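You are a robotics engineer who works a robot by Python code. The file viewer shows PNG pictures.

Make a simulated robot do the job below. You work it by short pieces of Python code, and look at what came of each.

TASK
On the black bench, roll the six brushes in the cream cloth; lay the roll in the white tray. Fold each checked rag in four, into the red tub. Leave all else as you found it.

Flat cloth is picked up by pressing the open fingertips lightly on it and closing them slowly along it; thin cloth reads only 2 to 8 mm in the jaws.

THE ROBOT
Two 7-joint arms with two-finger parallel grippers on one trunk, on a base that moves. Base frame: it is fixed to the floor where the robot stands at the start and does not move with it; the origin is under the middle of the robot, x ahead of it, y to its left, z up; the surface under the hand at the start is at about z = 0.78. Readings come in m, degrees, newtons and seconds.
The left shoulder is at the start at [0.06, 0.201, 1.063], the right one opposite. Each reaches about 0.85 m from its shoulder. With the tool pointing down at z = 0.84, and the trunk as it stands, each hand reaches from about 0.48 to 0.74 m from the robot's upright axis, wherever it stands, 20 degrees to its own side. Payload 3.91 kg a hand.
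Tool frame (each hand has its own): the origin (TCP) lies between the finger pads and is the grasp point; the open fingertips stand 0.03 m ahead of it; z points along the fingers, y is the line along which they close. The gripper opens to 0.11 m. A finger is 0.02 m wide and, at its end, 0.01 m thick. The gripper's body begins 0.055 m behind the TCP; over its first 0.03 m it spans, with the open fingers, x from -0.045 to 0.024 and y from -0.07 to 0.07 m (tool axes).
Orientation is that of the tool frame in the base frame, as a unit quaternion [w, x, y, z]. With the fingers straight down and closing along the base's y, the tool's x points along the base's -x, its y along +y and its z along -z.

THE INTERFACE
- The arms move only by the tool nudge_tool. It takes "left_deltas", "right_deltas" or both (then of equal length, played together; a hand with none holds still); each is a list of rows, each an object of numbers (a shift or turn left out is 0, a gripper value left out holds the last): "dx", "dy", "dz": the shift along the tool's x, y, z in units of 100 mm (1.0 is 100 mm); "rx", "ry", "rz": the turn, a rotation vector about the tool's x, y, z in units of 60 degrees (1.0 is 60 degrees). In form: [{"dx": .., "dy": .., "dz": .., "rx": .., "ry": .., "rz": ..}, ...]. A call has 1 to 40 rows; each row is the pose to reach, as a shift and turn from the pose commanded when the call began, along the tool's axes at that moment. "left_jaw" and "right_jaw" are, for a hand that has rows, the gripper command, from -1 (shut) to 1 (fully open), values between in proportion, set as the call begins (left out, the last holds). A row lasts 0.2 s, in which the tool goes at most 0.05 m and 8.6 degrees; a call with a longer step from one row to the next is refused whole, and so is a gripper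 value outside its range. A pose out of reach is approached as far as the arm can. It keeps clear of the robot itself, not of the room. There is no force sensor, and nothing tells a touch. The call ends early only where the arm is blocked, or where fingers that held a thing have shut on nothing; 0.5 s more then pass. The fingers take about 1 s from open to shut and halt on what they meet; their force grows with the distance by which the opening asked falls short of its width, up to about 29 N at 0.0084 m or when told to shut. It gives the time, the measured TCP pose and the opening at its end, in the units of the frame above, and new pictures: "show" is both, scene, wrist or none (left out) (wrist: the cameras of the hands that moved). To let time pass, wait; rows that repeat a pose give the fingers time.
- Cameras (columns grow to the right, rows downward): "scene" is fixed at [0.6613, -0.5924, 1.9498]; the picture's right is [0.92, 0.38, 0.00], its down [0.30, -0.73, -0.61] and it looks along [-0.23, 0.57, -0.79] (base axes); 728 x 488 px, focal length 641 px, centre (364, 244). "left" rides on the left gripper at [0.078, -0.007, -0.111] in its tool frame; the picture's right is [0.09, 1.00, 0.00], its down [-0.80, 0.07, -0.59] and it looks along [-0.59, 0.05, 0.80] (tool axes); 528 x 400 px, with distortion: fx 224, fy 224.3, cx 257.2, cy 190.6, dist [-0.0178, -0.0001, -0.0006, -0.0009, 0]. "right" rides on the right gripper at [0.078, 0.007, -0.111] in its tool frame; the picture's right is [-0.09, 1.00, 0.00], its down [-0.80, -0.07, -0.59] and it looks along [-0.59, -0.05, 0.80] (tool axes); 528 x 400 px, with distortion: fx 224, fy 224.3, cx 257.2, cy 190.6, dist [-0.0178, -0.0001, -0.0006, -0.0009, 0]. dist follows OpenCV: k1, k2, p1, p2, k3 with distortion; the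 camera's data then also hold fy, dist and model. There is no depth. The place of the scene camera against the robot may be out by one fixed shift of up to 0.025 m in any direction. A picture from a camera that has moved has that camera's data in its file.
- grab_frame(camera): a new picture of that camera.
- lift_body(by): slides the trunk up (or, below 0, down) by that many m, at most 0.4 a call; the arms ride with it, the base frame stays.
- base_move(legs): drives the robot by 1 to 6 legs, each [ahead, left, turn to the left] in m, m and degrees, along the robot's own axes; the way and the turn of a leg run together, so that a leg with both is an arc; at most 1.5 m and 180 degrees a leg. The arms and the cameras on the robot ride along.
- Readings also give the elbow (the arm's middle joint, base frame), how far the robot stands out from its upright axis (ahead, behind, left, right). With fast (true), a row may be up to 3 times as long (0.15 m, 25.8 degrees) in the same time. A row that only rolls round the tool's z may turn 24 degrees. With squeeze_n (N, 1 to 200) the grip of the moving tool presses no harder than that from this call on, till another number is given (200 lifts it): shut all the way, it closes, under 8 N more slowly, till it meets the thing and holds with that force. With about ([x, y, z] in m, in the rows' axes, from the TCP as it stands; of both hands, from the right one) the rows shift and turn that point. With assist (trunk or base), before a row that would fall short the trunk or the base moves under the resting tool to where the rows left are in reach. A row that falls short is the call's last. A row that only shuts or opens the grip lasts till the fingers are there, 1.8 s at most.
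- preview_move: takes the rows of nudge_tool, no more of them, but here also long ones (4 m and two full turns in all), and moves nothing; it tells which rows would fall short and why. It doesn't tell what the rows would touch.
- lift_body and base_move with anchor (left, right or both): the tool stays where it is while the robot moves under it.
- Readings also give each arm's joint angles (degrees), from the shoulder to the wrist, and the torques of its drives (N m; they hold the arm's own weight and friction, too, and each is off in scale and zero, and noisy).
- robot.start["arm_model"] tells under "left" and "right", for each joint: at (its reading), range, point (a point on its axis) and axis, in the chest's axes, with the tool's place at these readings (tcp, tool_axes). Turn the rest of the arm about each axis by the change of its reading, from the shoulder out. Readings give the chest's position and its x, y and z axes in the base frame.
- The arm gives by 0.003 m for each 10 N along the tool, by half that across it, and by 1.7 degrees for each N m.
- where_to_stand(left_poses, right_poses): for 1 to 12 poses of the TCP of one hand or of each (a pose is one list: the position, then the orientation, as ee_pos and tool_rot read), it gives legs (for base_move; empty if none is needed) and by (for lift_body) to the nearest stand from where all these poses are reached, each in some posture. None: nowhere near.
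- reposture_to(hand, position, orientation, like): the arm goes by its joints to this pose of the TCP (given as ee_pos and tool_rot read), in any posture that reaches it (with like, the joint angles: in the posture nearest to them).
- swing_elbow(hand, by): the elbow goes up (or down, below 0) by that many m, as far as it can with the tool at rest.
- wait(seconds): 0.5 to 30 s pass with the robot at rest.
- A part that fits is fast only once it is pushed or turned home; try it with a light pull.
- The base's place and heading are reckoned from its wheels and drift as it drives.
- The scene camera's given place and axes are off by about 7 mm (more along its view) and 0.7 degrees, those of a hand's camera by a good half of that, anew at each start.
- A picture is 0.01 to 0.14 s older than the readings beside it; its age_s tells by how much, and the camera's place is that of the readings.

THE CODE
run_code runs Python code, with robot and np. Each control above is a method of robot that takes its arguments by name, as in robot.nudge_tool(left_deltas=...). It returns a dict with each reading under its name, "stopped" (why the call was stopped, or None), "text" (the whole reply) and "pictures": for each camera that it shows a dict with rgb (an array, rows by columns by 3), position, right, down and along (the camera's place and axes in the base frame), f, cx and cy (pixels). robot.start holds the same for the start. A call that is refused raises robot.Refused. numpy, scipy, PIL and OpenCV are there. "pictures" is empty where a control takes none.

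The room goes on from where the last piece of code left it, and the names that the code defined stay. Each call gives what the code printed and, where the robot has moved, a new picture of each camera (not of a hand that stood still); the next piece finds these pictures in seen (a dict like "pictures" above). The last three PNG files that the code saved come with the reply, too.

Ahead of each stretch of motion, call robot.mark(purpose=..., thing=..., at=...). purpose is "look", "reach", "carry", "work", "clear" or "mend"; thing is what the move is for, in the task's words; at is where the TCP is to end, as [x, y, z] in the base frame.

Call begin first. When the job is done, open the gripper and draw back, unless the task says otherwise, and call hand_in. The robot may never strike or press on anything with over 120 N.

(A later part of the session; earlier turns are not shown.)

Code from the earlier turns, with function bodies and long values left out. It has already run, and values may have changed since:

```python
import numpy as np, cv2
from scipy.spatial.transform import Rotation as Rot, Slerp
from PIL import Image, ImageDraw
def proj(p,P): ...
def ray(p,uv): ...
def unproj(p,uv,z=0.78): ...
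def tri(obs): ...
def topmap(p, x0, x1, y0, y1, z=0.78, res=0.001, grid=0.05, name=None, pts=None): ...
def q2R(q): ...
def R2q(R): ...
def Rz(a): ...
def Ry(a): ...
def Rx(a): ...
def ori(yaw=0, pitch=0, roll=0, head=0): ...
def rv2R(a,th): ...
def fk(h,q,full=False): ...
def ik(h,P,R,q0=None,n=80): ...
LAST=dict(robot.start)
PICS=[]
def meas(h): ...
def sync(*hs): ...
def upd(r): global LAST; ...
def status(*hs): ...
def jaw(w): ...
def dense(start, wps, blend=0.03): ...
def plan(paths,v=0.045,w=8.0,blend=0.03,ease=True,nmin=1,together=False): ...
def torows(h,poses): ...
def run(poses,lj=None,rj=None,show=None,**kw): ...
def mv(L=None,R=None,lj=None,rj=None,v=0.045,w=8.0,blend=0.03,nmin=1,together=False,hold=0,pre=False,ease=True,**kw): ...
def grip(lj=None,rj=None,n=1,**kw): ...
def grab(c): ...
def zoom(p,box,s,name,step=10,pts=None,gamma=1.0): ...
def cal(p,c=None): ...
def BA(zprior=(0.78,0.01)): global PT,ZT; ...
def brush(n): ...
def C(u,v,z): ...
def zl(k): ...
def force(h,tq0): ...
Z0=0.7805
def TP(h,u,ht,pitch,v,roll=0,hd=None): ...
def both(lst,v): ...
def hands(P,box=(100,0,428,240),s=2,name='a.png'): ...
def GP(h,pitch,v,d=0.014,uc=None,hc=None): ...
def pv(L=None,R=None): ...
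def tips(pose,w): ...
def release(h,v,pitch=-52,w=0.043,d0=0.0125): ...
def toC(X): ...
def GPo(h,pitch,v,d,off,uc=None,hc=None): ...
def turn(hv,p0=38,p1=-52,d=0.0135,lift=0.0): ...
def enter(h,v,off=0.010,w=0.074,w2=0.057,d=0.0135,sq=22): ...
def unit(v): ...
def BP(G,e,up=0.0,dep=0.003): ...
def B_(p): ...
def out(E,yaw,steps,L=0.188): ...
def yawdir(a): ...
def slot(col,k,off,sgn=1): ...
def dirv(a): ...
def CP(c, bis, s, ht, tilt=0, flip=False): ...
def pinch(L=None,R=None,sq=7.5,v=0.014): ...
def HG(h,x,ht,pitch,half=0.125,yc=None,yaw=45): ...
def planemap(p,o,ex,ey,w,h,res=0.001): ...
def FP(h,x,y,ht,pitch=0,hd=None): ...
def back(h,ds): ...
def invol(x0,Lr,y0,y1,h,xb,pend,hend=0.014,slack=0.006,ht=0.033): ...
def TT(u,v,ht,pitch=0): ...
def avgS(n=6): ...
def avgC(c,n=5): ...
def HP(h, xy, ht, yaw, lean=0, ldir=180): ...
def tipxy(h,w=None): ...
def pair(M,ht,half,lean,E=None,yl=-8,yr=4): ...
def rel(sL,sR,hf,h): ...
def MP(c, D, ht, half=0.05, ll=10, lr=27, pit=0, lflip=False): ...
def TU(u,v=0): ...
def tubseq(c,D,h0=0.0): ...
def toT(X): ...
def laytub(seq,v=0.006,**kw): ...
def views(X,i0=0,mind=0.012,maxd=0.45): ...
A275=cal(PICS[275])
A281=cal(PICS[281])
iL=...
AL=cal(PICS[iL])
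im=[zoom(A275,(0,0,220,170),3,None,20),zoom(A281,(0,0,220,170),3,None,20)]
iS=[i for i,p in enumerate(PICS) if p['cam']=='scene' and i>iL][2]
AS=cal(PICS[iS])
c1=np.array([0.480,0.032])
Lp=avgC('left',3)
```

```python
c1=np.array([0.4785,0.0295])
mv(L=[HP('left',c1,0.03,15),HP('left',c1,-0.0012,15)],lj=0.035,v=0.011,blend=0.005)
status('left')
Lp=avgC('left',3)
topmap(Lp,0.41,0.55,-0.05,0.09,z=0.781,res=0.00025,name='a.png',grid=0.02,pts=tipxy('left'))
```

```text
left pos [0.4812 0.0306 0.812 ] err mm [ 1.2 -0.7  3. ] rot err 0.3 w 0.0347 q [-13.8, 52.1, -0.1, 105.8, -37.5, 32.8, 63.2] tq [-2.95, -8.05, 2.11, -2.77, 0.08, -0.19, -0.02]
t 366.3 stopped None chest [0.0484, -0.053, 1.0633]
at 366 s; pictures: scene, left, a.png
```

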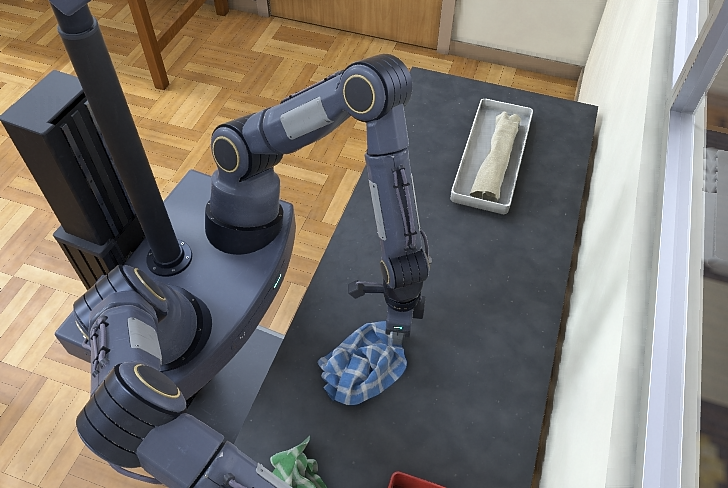

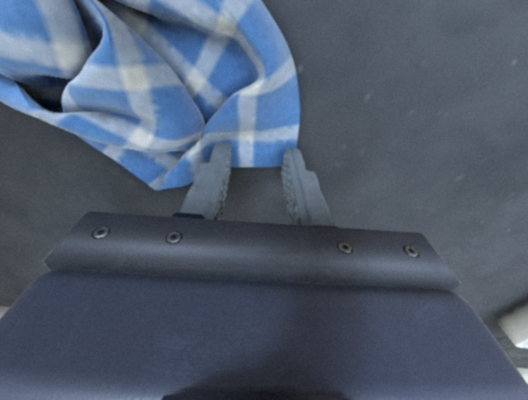

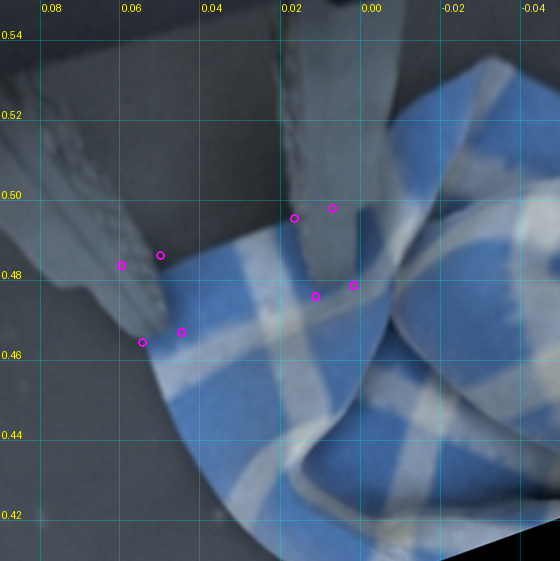

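```python
run({'left':[HP('left',c1,-0.001,15,1.2,105)]})
grip(lj=0,squeeze_n=7.5)
status('left')
Lp=avgC('left',3)
zoom(Lp,(150,40,380,230),4,'a.png',0)
```

```text
left pos [0.4813 0.0306 0.8116] err mm [ 1.5 -1.3  2.4] rot err 0.2 w 0.0023 q [-13.1, 51.8, 0.2, 106.4, -37.5, 31.6, 62.3] tq [-2.95, -10.02, 0.94, -2.02, -0.12, -0.02, 0.02]
t 369.3 stopped None chest [0.0486, -0.0531, 1.063]
at 369 s; pictures: scene, left, a.png
```

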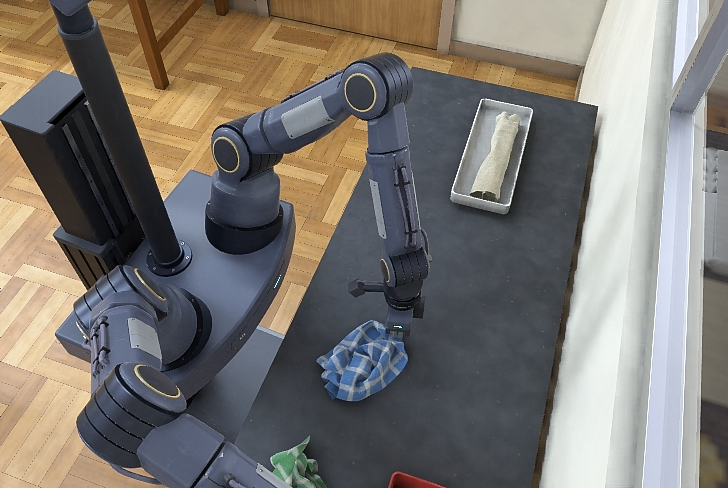

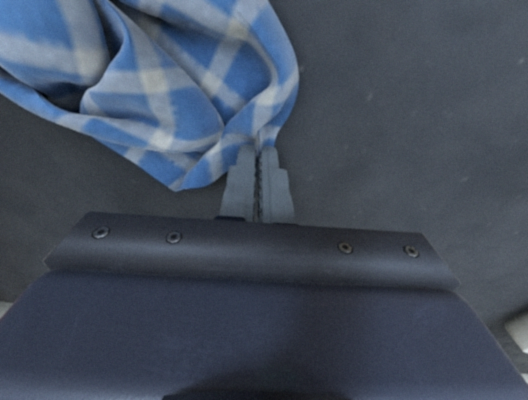

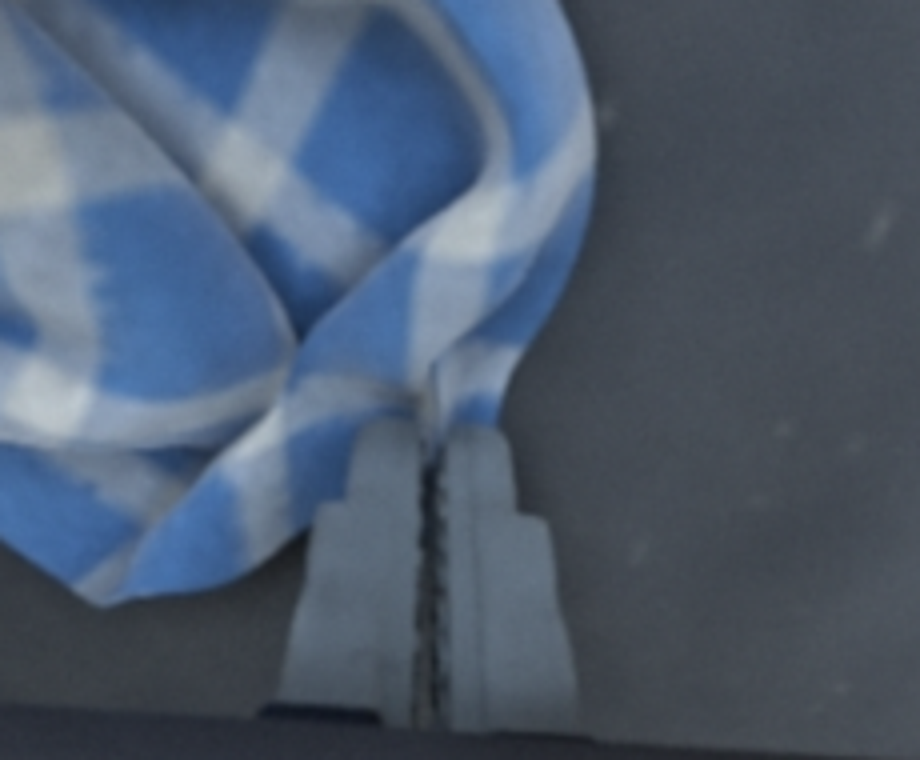

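```python
Lw=[HP('left',c1,0.06,15),HP('left',(0.485,0.01),0.22,15),HP('left',(0.52,0.02),0.41,15)]
r=mv(L=Lw,v=0.04,pre=True)
if 'every row' in r['text']:
    robot.mark(purpose='work',thing='blue checked rag',at=[0.52,0.02,1.22])
    mv(L=Lw,v=0.04)
    status('left')
    S=avgS(2);Lp=avgC('left',2)
    zoom(S,(330,180,530,400),4,'a.png',20)
    zoom(Lp,(140,0,400,220),4,'b.png',20)
```

```text
12 rows: every row is in reach
left pos [0.5222 0.0204 1.2205] err mm [ 0.7 -1.4  0.3] rot err 0.4 w 0.0027 q [-24.0, 29.6, 11.5, 60.1, -23.0, 101.8, 47.3] tq [-3.48, -10.78, 2.91, -8.49, -0.09, 0.0, 0.07]
t 372.2 stopped None chest [0.0489, -0.053, 1.0632]
at 372 s; pictures: scene, left, a.png, b.png
```

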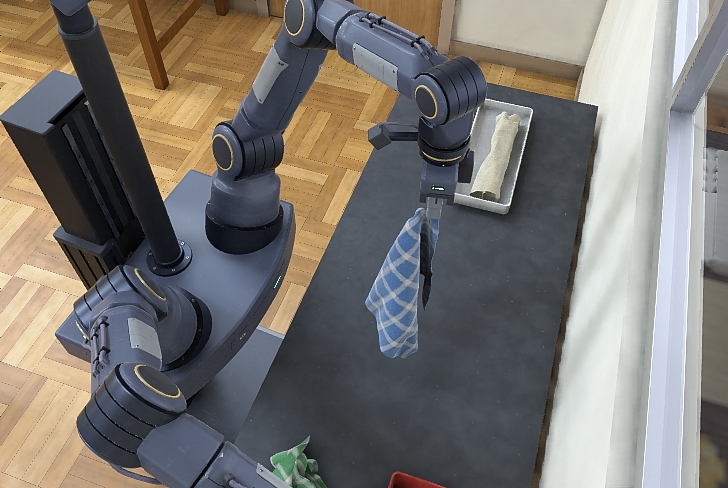

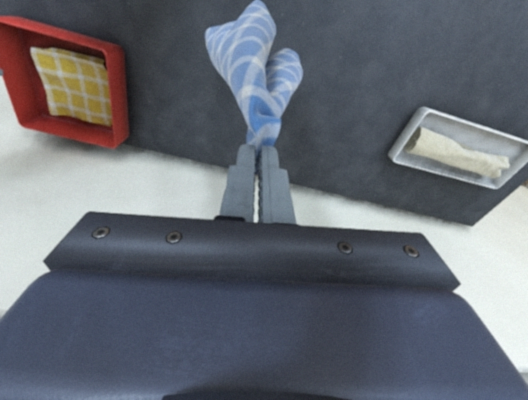

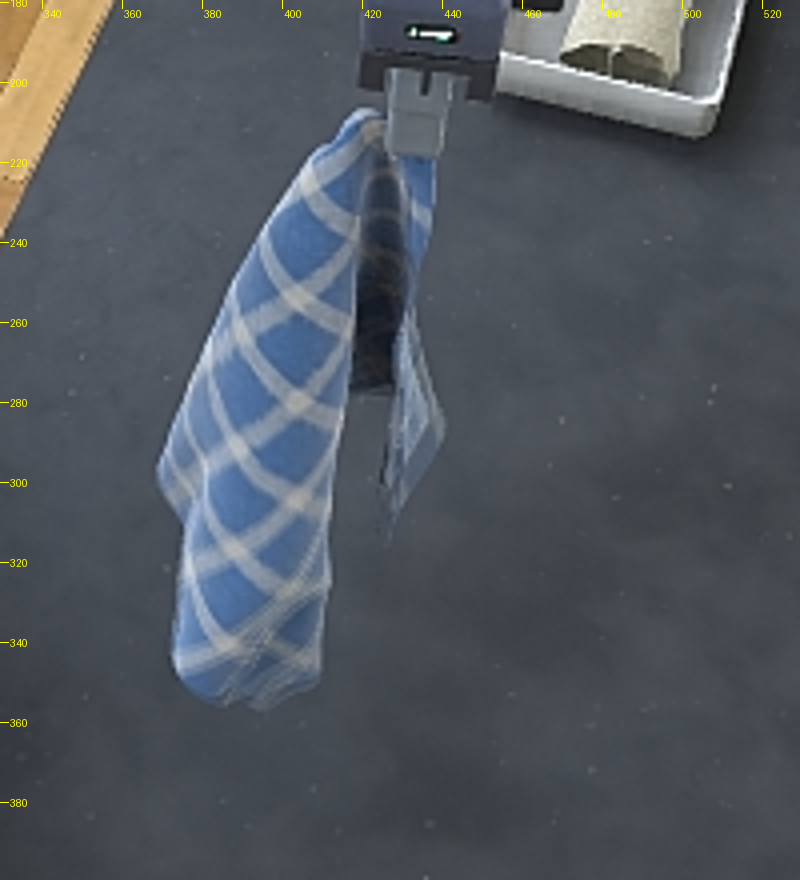

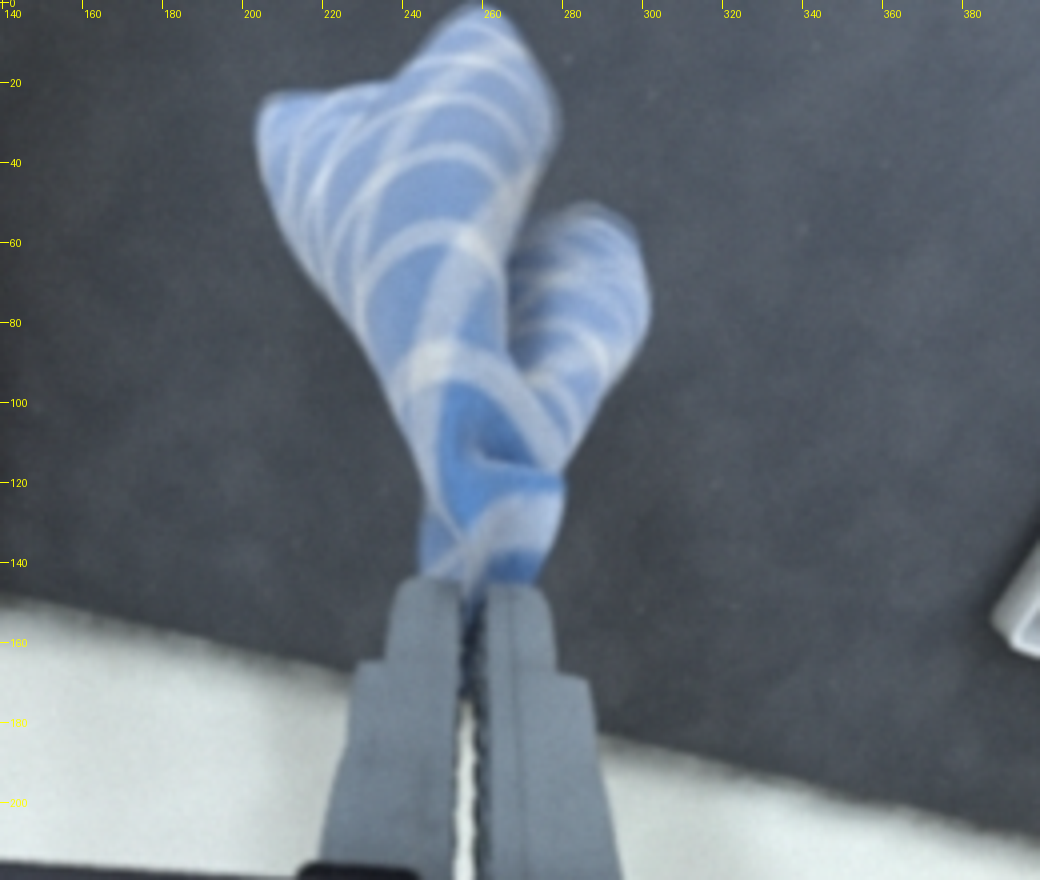

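```python
S=avgS(6);Lp=avgC('left',4)
zoom(S,(355,195,455,375),6,'a.png',10,gamma=0.8)
zoom(Lp,(180,0,330,160),6,'b.png',10)
print(LAST['time'])
```

```text
372.2
at 377 s; pictures: a.png, b.png
```

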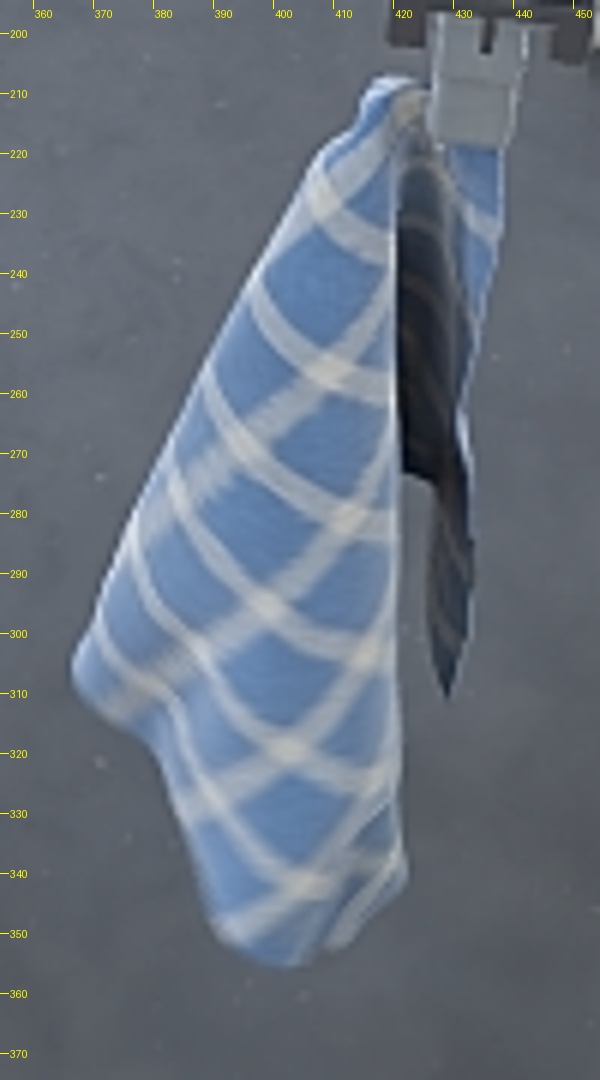

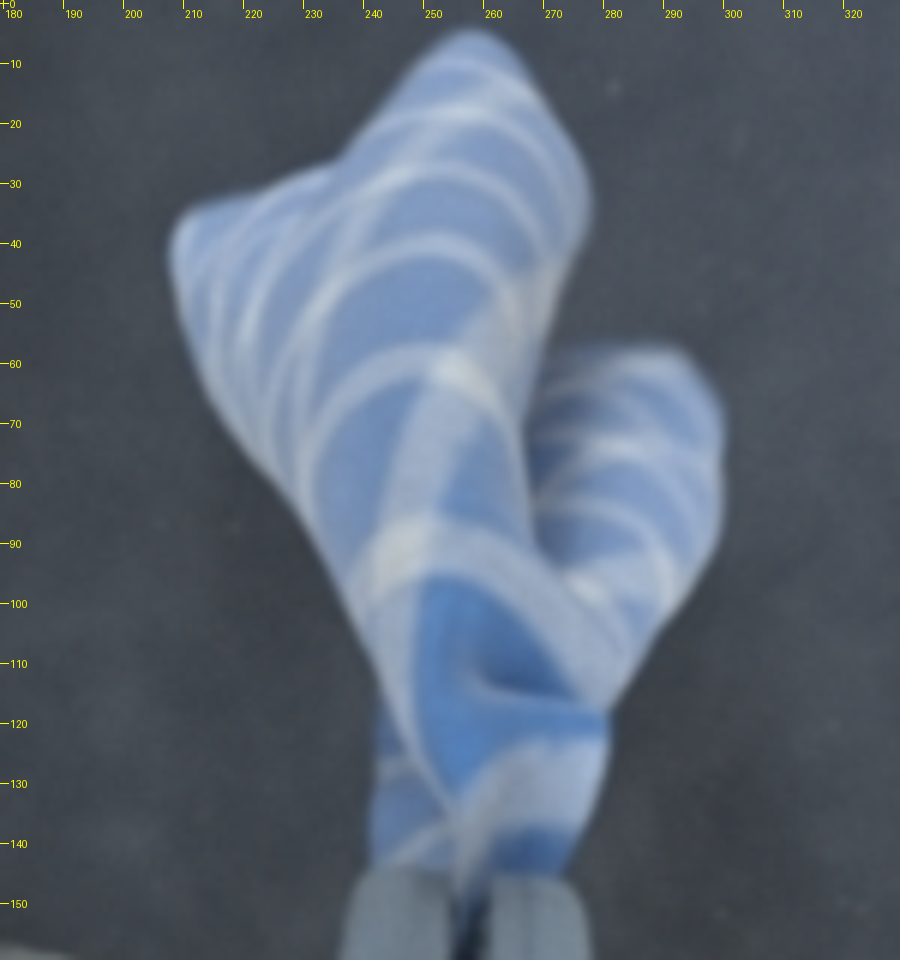

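```python
def AP(tip,az,dip=0,roll=0,h='right'):
    # fingers point along azimuth az, dipping by `dip`; camera underneath; roll about the fingers
    z=np.cos(np.radians(dip))*dirv(az)+np.array([0,0,-np.sin(np.radians(dip))])
    x=unit(np.array([0,0,-1.])+z*z[2]);y=np.cross(z,x);o=np.array([x,y,z]).T@Rz(roll)
    return (np.asarray(tip,float)-z*0.03,o)
for z in (0.80,0.86,0.92): print(z,np.round(unproj(S,(429,311),z),3),np.round(unproj(S,(402,356),z),3))
Rw=[AP((0.62,-0.33,0.965),92,50),AP((0.575,-0.17,0.96),90,15)]
r=mv(R=Rw,v=0.04,pre=True)
if 'every row' in r['text']:
    robot.mark(purpose='reach',thing='blue checked rag',at=[0.55,0.0,0.93])
    mv(R=Rw,v=0.04,rj=0.04)
    status('right')
    S=avgS(4);Lp=avgC('left',3);Rp=avgC('right',4)
    Image.fromarray(np.rot90(Rp['rgb'][:230,130:420],2)).resize((1160,920),Image.BICUBIC).save('a.png')
```

```text
0.8 [0.526 0.094 0.8  ] [ 0.511 -0.024  0.8  ]
0.86 [0.533 0.057 0.86 ] [ 0.519 -0.055  0.86 ]
0.92 [0.541 0.02  0.92 ] [ 0.528 -0.085  0.92 ]
9 rows: every row is in reach
right pos [ 0.5752 -0.2003  0.9675] err mm [ 0.2 -1.3 -0.3] rot err 0.1 w 0.0398 q [38.6, 55.6, 35.6, 81.8, 26.6, 66.1, -118.0] tq [-4.97, -16.4, 4.81, -2.32, 0.82, 0.42, -0.08]
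t 380.8 stopped None chest [0.0487, -0.053, 1.0632]
at 381 s; pictures: scene, right, a.png
```

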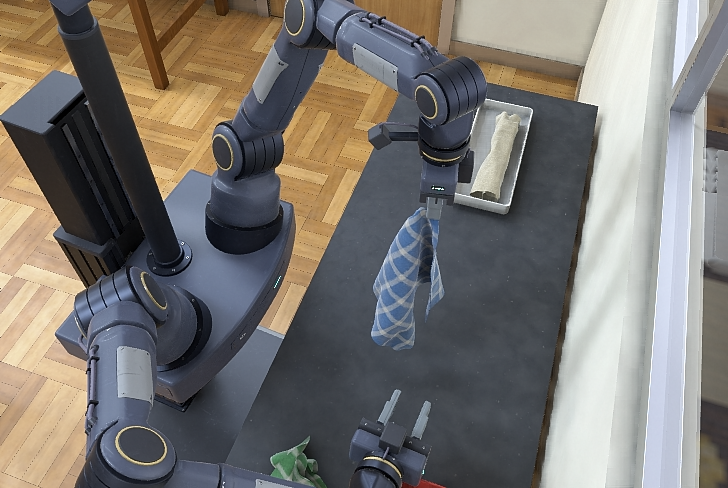

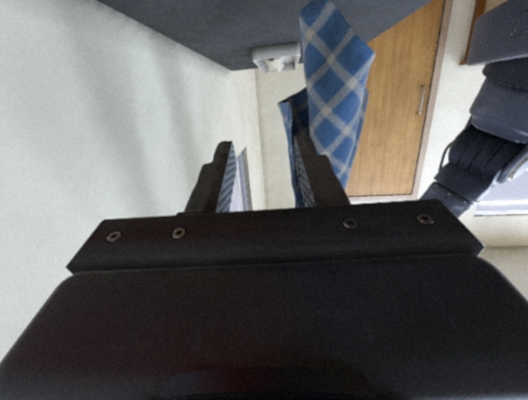

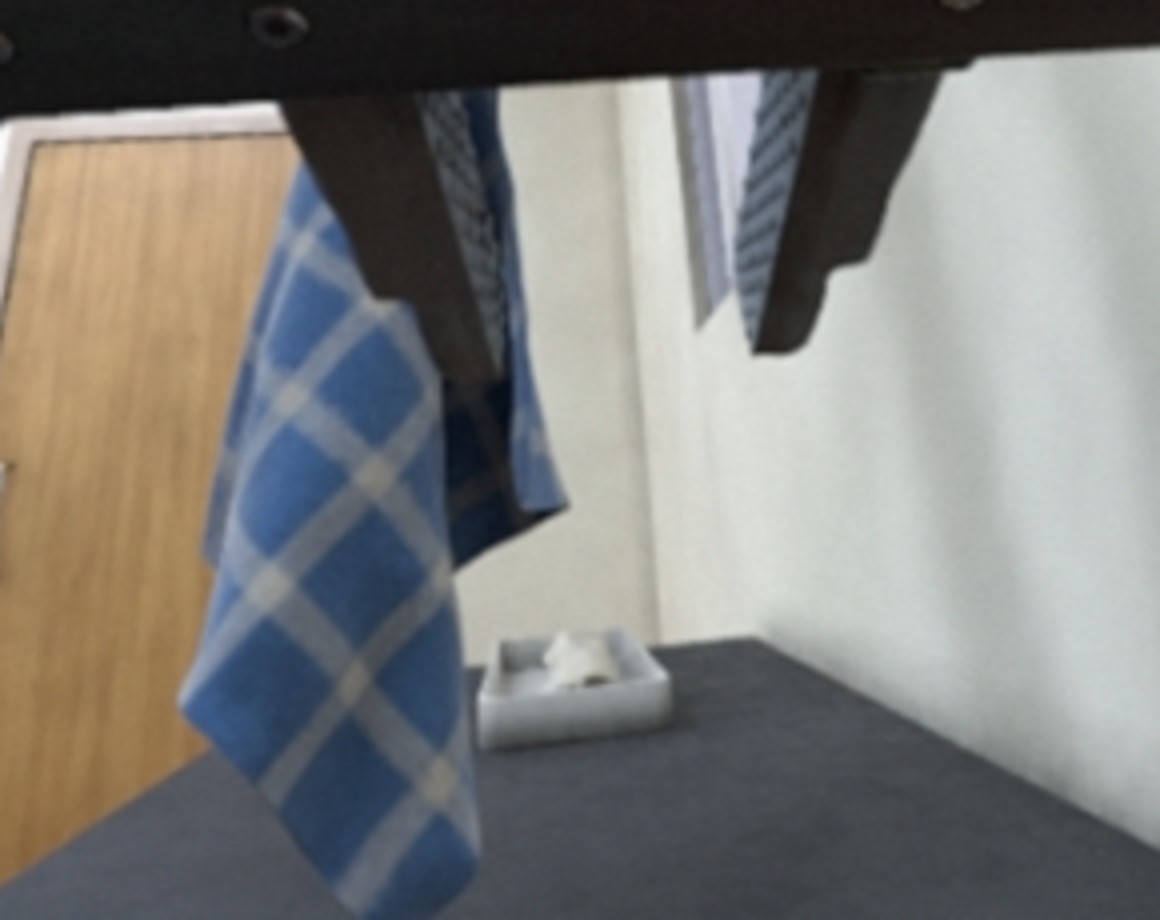

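```python
import time
fr=[]
for k in range(5):
    s_=cal(grab('scene'));r_=cal(grab('right'));fr.append((s_,r_));time.sleep(0.15)
top=np.hstack([np.array(zoom(s_,(365,230,455,360),3,None,10,gamma=0.8)) for s_,r_ in fr])
bot=np.hstack([np.array(zoom(r_,(270,20,360,170),3,None,10,gamma=0.6)) for s_,r_ in fr])
Image.fromarray(np.vstack([top,bot])).save('a.png')
```

```text
at 386 s; pictures: a.png
```

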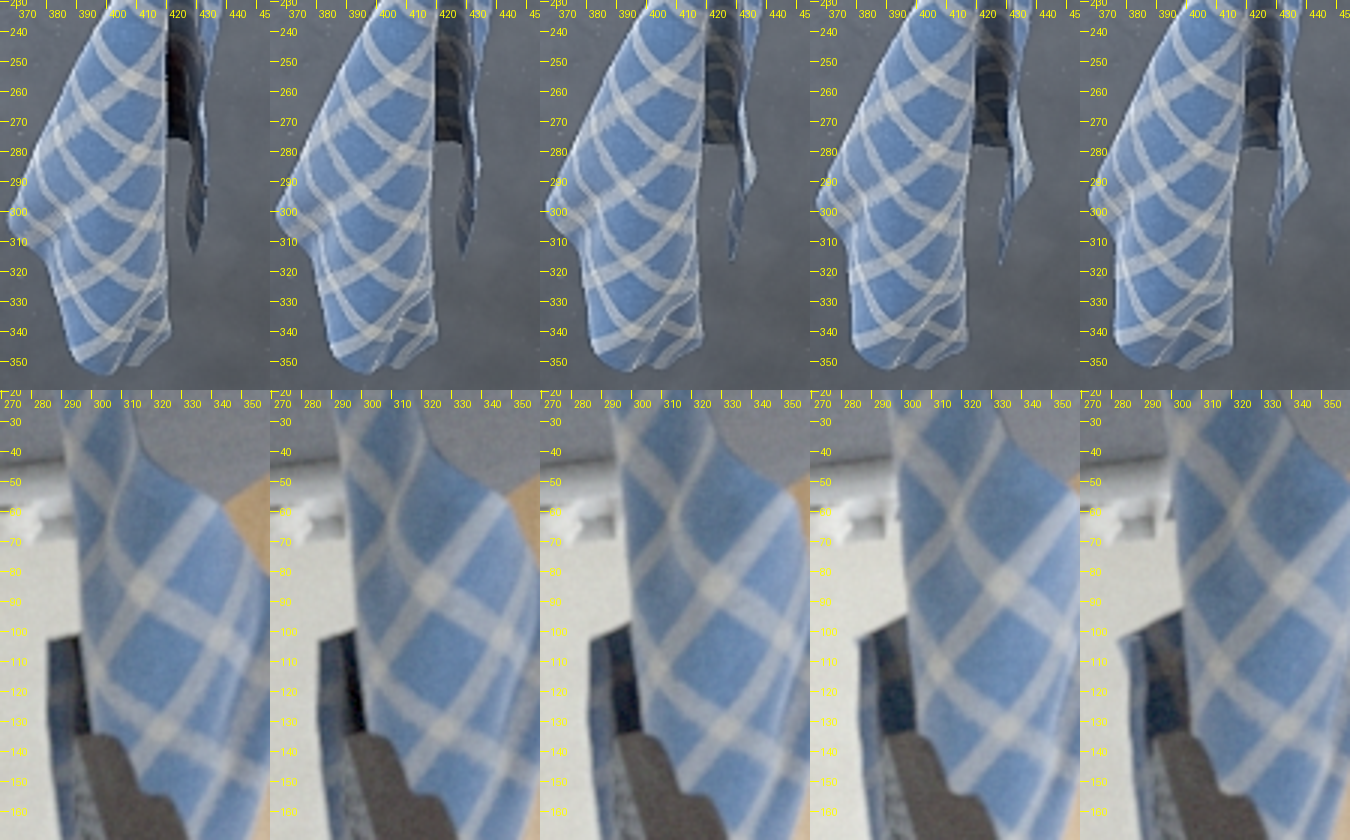

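```python
for k,(su,ru) in enumerate([((429,314),(286,103)),((429,315),(286,103)),((429,317),(287,103)),((428.5,318),(287,103)),((428,318),(290,103))]):
    X,er=tri([(fr[k][0],su),(fr[k][1],ru)]);print(np.round(X,3),er)
X,er=tri([(fr[4][0],(441,288)),(fr[4][1],(283,102))]);print('flute corner',np.round(X,3),er)
Image.fromarray(np.hstack([np.array(zoom(fr[k][1],(270,80,320,215),6,None,10,gamma=0.5)) for k in (0,2,4)])).save('a.png')
Image.fromarray(np.hstack([np.array(zoom(fr[k][0],(410,205,450,325),7,None,10,gamma=0.7)) for k in (0,2,4)])).save('b.png')
print(np.round(tips(meas('left'),0)[2],3))
```

```text
[0.545 0.005 0.936] [array([-0.1, -0. ]), array([-0.2,  0. ])]
[0.545 0.003 0.935] [array([-0.3, -0.1]), array([-0.4,  0. ])]
[ 0.545 -0.001  0.935] [array([-0.9, -0.3]), array([-1.3,  0. ])]
[ 0.545 -0.003  0.935] [array([-0.8, -0.3]), array([-1.2,  0. ])]
[ 0.543 -0.004  0.935] [array([-1.7, -0.5]), array([-2.3,  0.1])]
flute corner [0.545 0.067 0.935] [array([-0.8, -0.2]), array([-0.9,  0. ])]
[0.532 0.023 1.19 ]
at 386 s; pictures: a.png, b.png
```

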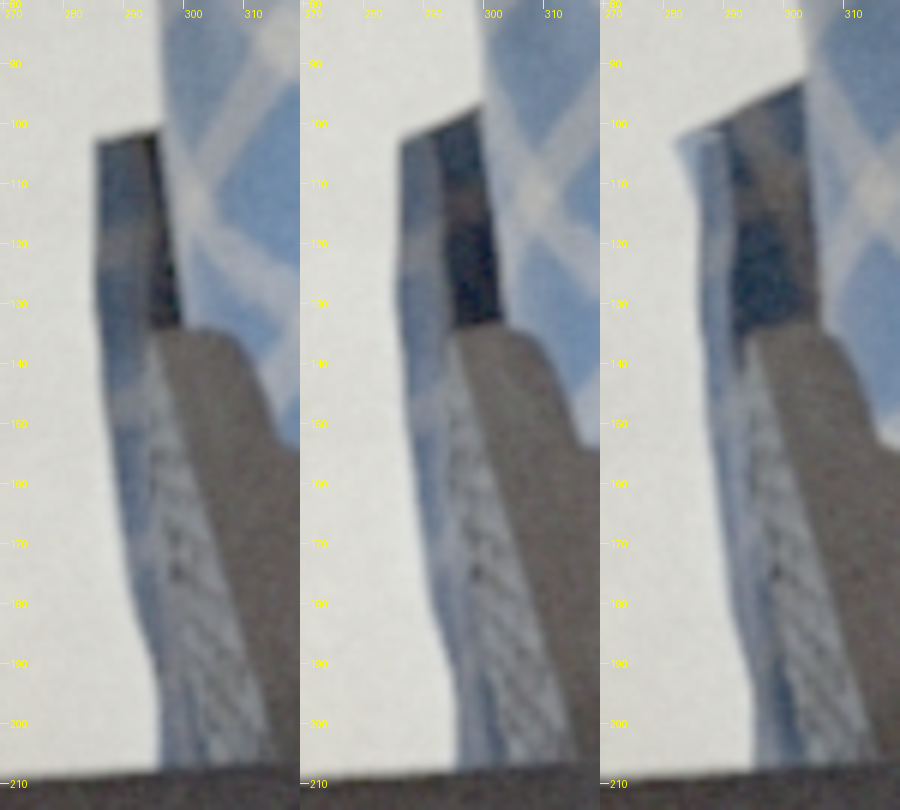

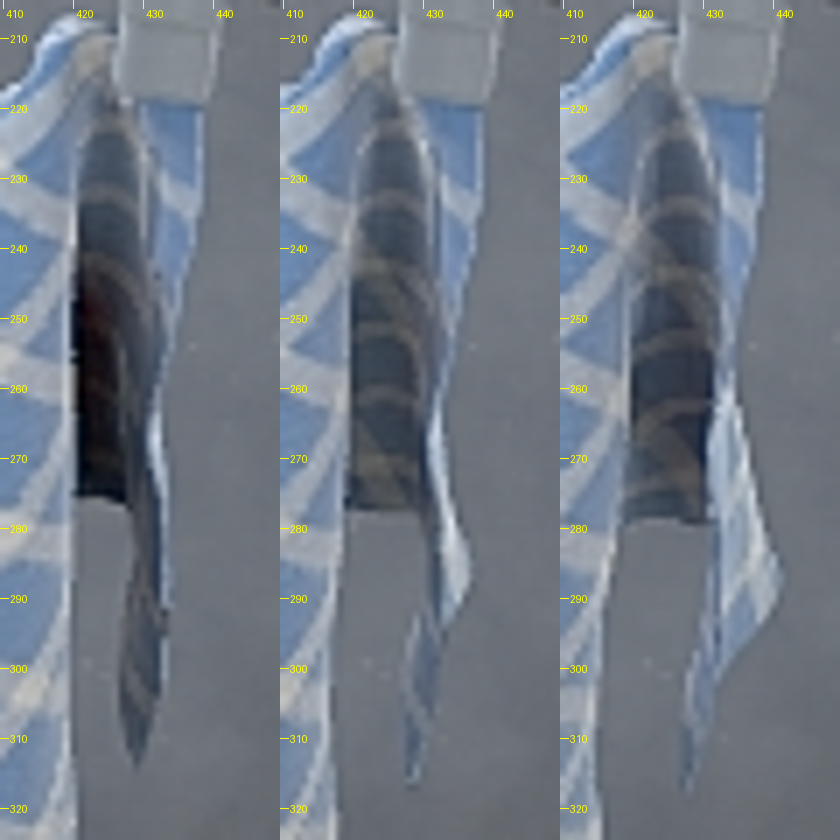

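```python
K=np.array([0.545,0.001,0.947]);AZ=112
Rw=[AP(K-0.10*dirv(AZ)+[0.003,0,0.003],AZ-4,5),AP(K-0.02*dirv(AZ),AZ,0)]
ok=pv(R=Rw+[AP(K+0.028*dirv(AZ),AZ,0)])
if ok:
    mv(R=Rw,v=0.03,rj=0.036)
    status('right')
    fr=[]
    for k in range(4):
        s_=cal(grab('scene'));r_=cal(grab('right'));fr.append((s_,r_));time.sleep(0.3)
    top=np.hstack([np.array(zoom(s_,(370,250,470,370),3,None,10,gamma=0.8)) for s_,r_ in fr])
    bot=np.hstack([np.array(zoom(r_,(190,60,340,210),2,None,20,gamma=0.6)) for s_,r_ in fr])
    Image.fromarray(np.vstack([top,bot])).save('a.png')
```

```text
every row is in reach
right pos [ 0.5641 -0.0461  0.9467] err mm [ 0.4 -0.7 -0.3] rot err 0.1 w 0.0359 q [21.0, 77.2, 38.0, 65.6, 25.8, 78.7, -118.0] tq [-6.17, -18.2, 5.26, -1.28, 1.0, 0.42, -0.03]
t 389.1 stopped None chest [0.049, -0.0525, 1.0628]
at 390 s; pictures: scene, right, a.png
```

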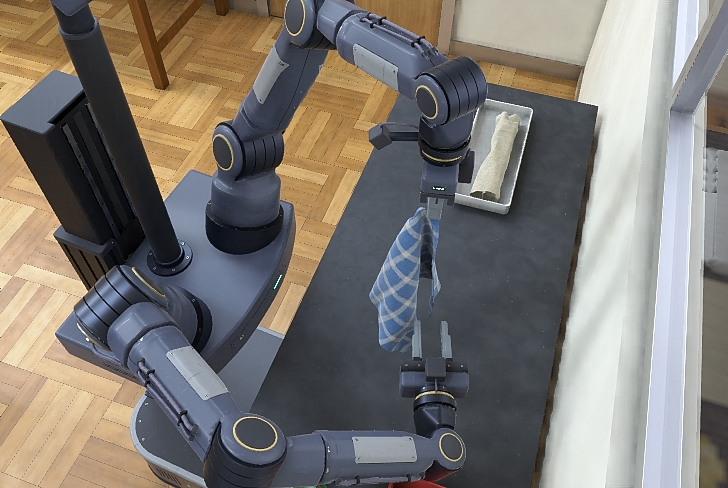

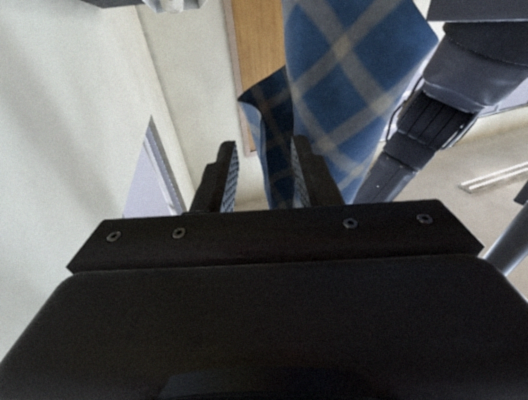

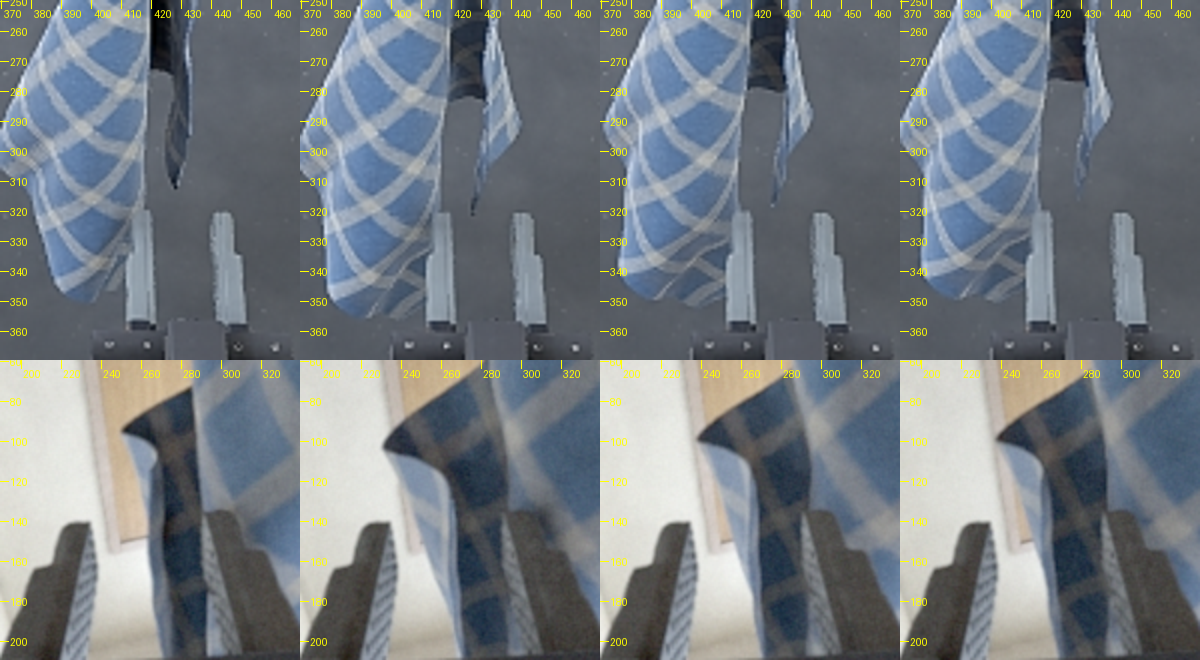

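```python
robot.mark(purpose='reach',thing='blue checked rag',at=[0.546,0.0,0.947])
mv(R=[AP(K+0.026*dirv(AZ)+[0.001,0,0],AZ,0)],v=0.018)
r1=cal(grab('right'));s1=cal(grab('scene'))
grip(rj=0,squeeze_n=12)
status('right')
S=avgS(2);Rp=avgC('right',2)
top=np.hstack([np.array(zoom(s_,(370,240,470,360),5,None,10,gamma=0.8)) for s_ in (s1,S)])
bot=np.hstack([np.array(zoom(r_,(200,70,325,210),4,None,20,gamma=0.6)) for r_ in (r1,Rp)])
Image.fromarray(np.vstack([top,bot])).save('a.png')
```

```text
right pos [ 0.5477 -0.004   0.9465] err mm [ 0.2 -1.3 -0.5] rot err 0.5 w 0.002 q [18.5, 78.2, 39.2, 69.7, 26.8, 72.2, -119.0] tq [-6.36, -16.96, 5.42, -1.48, 0.94, 0.48, -0.05]
t 394.1 stopped None chest [0.049, -0.0524, 1.0628]
at 394 s; pictures: scene, right, a.png
```

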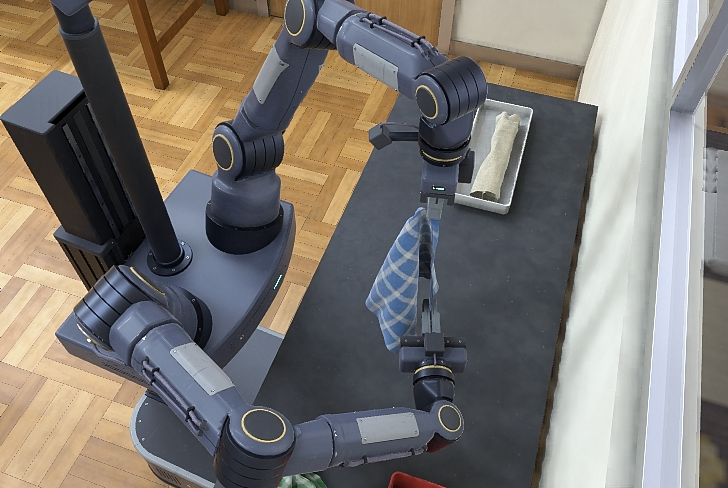

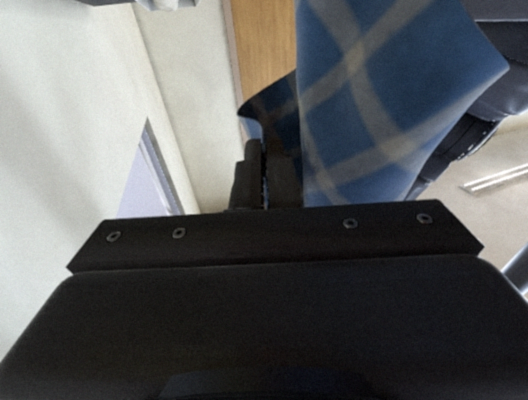

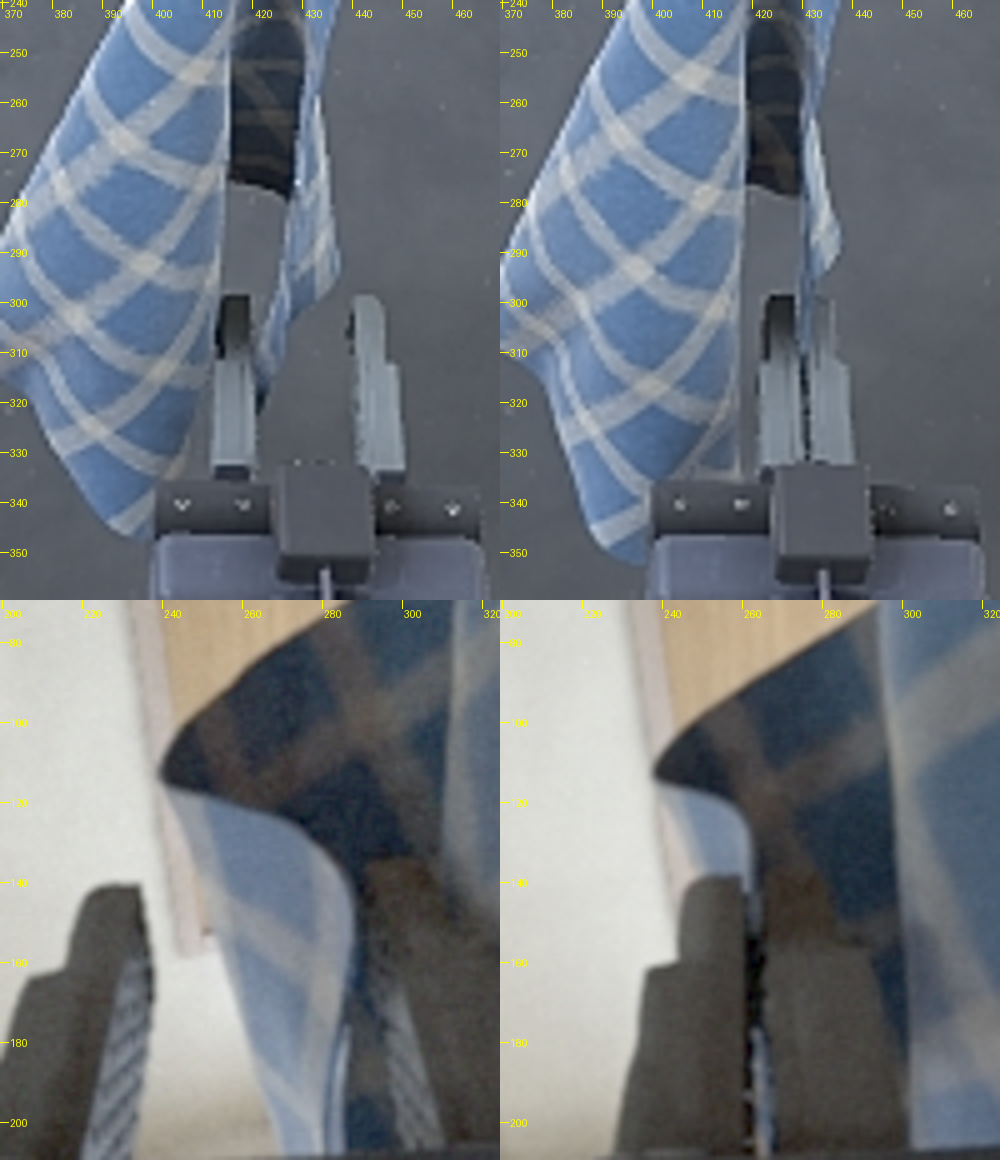

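```python
def leanR(ln,ldir): return Rot.from_rotvec(np.radians(ln)*np.cross([0,0,1],dirv(ldir))).as_matrix()
def RP(tip,az,dip,ln):
    o=leanR(ln,az+90)@(AP((0,0,0),az,dip)[1] if dip<89.9 else ori(az))
    return (np.asarray(tip,float)-o[:,2]*0.03,o)
E=112.;e=dirv(E)[:2];b=dirv(E+90)[:2]
DR=0.022  # right fingertips stand this much lower on the cloth than the left ones
def pair2(M,ht,half,lnL,lnR,yl=-5):
    e=dirv(E)[:2];M=np.asarray(M,float)
    return HP('left',M+e*half,ht,E-90+yl,lnL,E+90),RP(np.r_[M-e*half,Z0+ht-DR],E,90,lnR)
T=np.array([0.695,0.115])
m0=np.array([0.531,0.012,Z0+0.289]);m1=np.r_[T+0.02*b,Z0+0.325]
Lw=[];Rw=[]
for f in (0.2,0.4,0.6,0.8):
    th=np.radians(90*f);m=m0+(m1-m0)*f;d=np.r_[e*np.sin(th),np.cos(th)];n=np.r_[e*np.cos(th),-np.sin(th)]
    l=m+d*0.114;r_=m-d*0.114+n*DR
    Lw.append(HP('left',l[:2],l[2]-Z0,15+2*f,35*f,E+90));Rw.append(RP(r_,E,90*f,32*f))
pl,pr=pair2(m1[:2],0.325,0.114,35,32);Lw.append(pl);Rw.append(pr)
r=mv(L=Lw,R=Rw,v=0.035,w=7.5,together=True,pre=True)
if 'every row' in r['text']:
    robot.mark(purpose='work',thing='blue checked rag',at=list(np.round(pr[0],3)))
    mv(L=Lw,R=Rw,v=0.035,w=7.5,together=True)
    status()
    S=avgS(1);Lp=avgC('left',1);Rp=avgC('right',1)
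    zoom(S,(400,170,620,420),4,'a.png',20)
```

```text
14 rows: every row is in reach
left pos [0.62   0.2078 1.1295] err mm [ 0.7 -0.8 -0.3] rot err 0.4 w 0.0027 q [-9.1, 18.4, -0.1, 89.0, -47.0, 50.5, 44.1] tq [-3.5, -8.91, 2.84, -9.14, -0.51, -0.29, 0.03]
right pos [ 0.7046 -0.0058  1.1089] err mm [ 0.2 -1.7 -0. ] rot err 0.1 w 0.002 q [-29.3, 51.1, -0.5, 53.3, -23.3, 54.1, -78.6] tq [-5.6, -17.42, 1.08, -6.99, -0.14, -0.58, -0.08]
t 399.2 stopped None chest [0.0488, -0.0515, 1.0628]
at 399 s; pictures: scene, right, left, a.png
```

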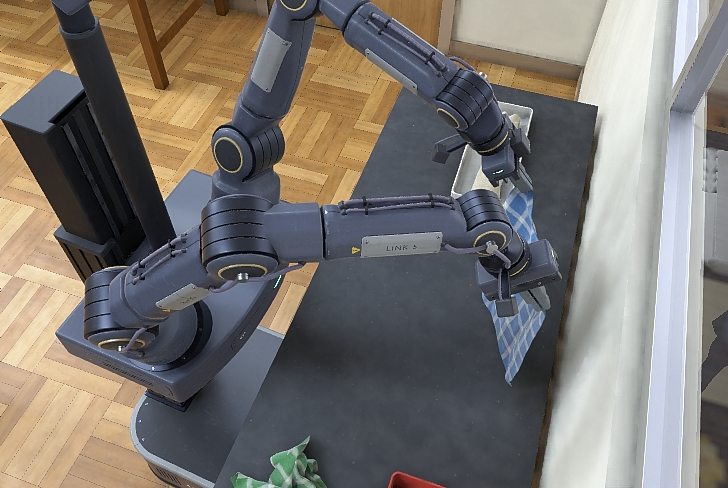

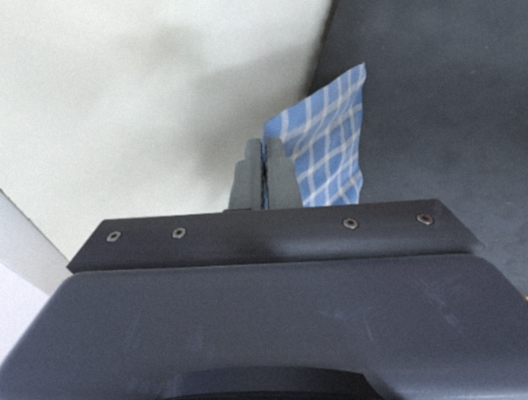

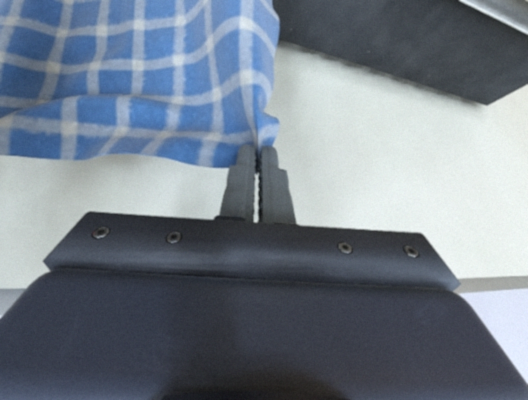

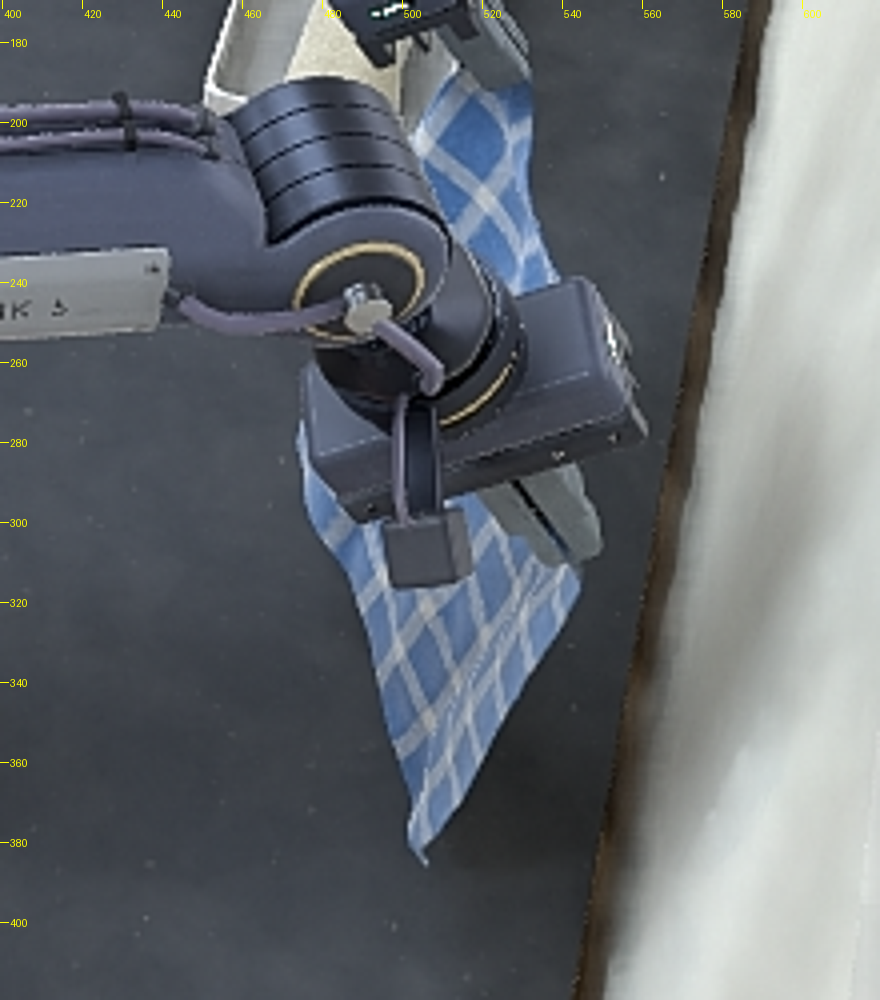

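```python
X,er=tri([(S,(505.5,385)),(Rp,(365,63.5))]);print(np.round(X-[0,0,Z0],3),er)
print(np.round(np.mean(tips(meas('right'),0),axis=0)-[0,0,Z0],3),np.round(np.mean(tips(meas('left'),0),axis=0)-[0,0,Z0],3))
S=avgS(1);Lp=avgC('left',2);Rp=avgC('right',2)
zoom(Rp,(240,40,390,215),6,'a.png',10)
zoom(Lp,(0,0,320,200),4,'b.png',20)
```

```text
[ 0.715 -0.01   0.029] [array([0.8, 0.1]), array([1. , 0.2])]
[0.719 0.    0.303] [0.636 0.214 0.324]
at 402 s; pictures: a.png, b.png
```

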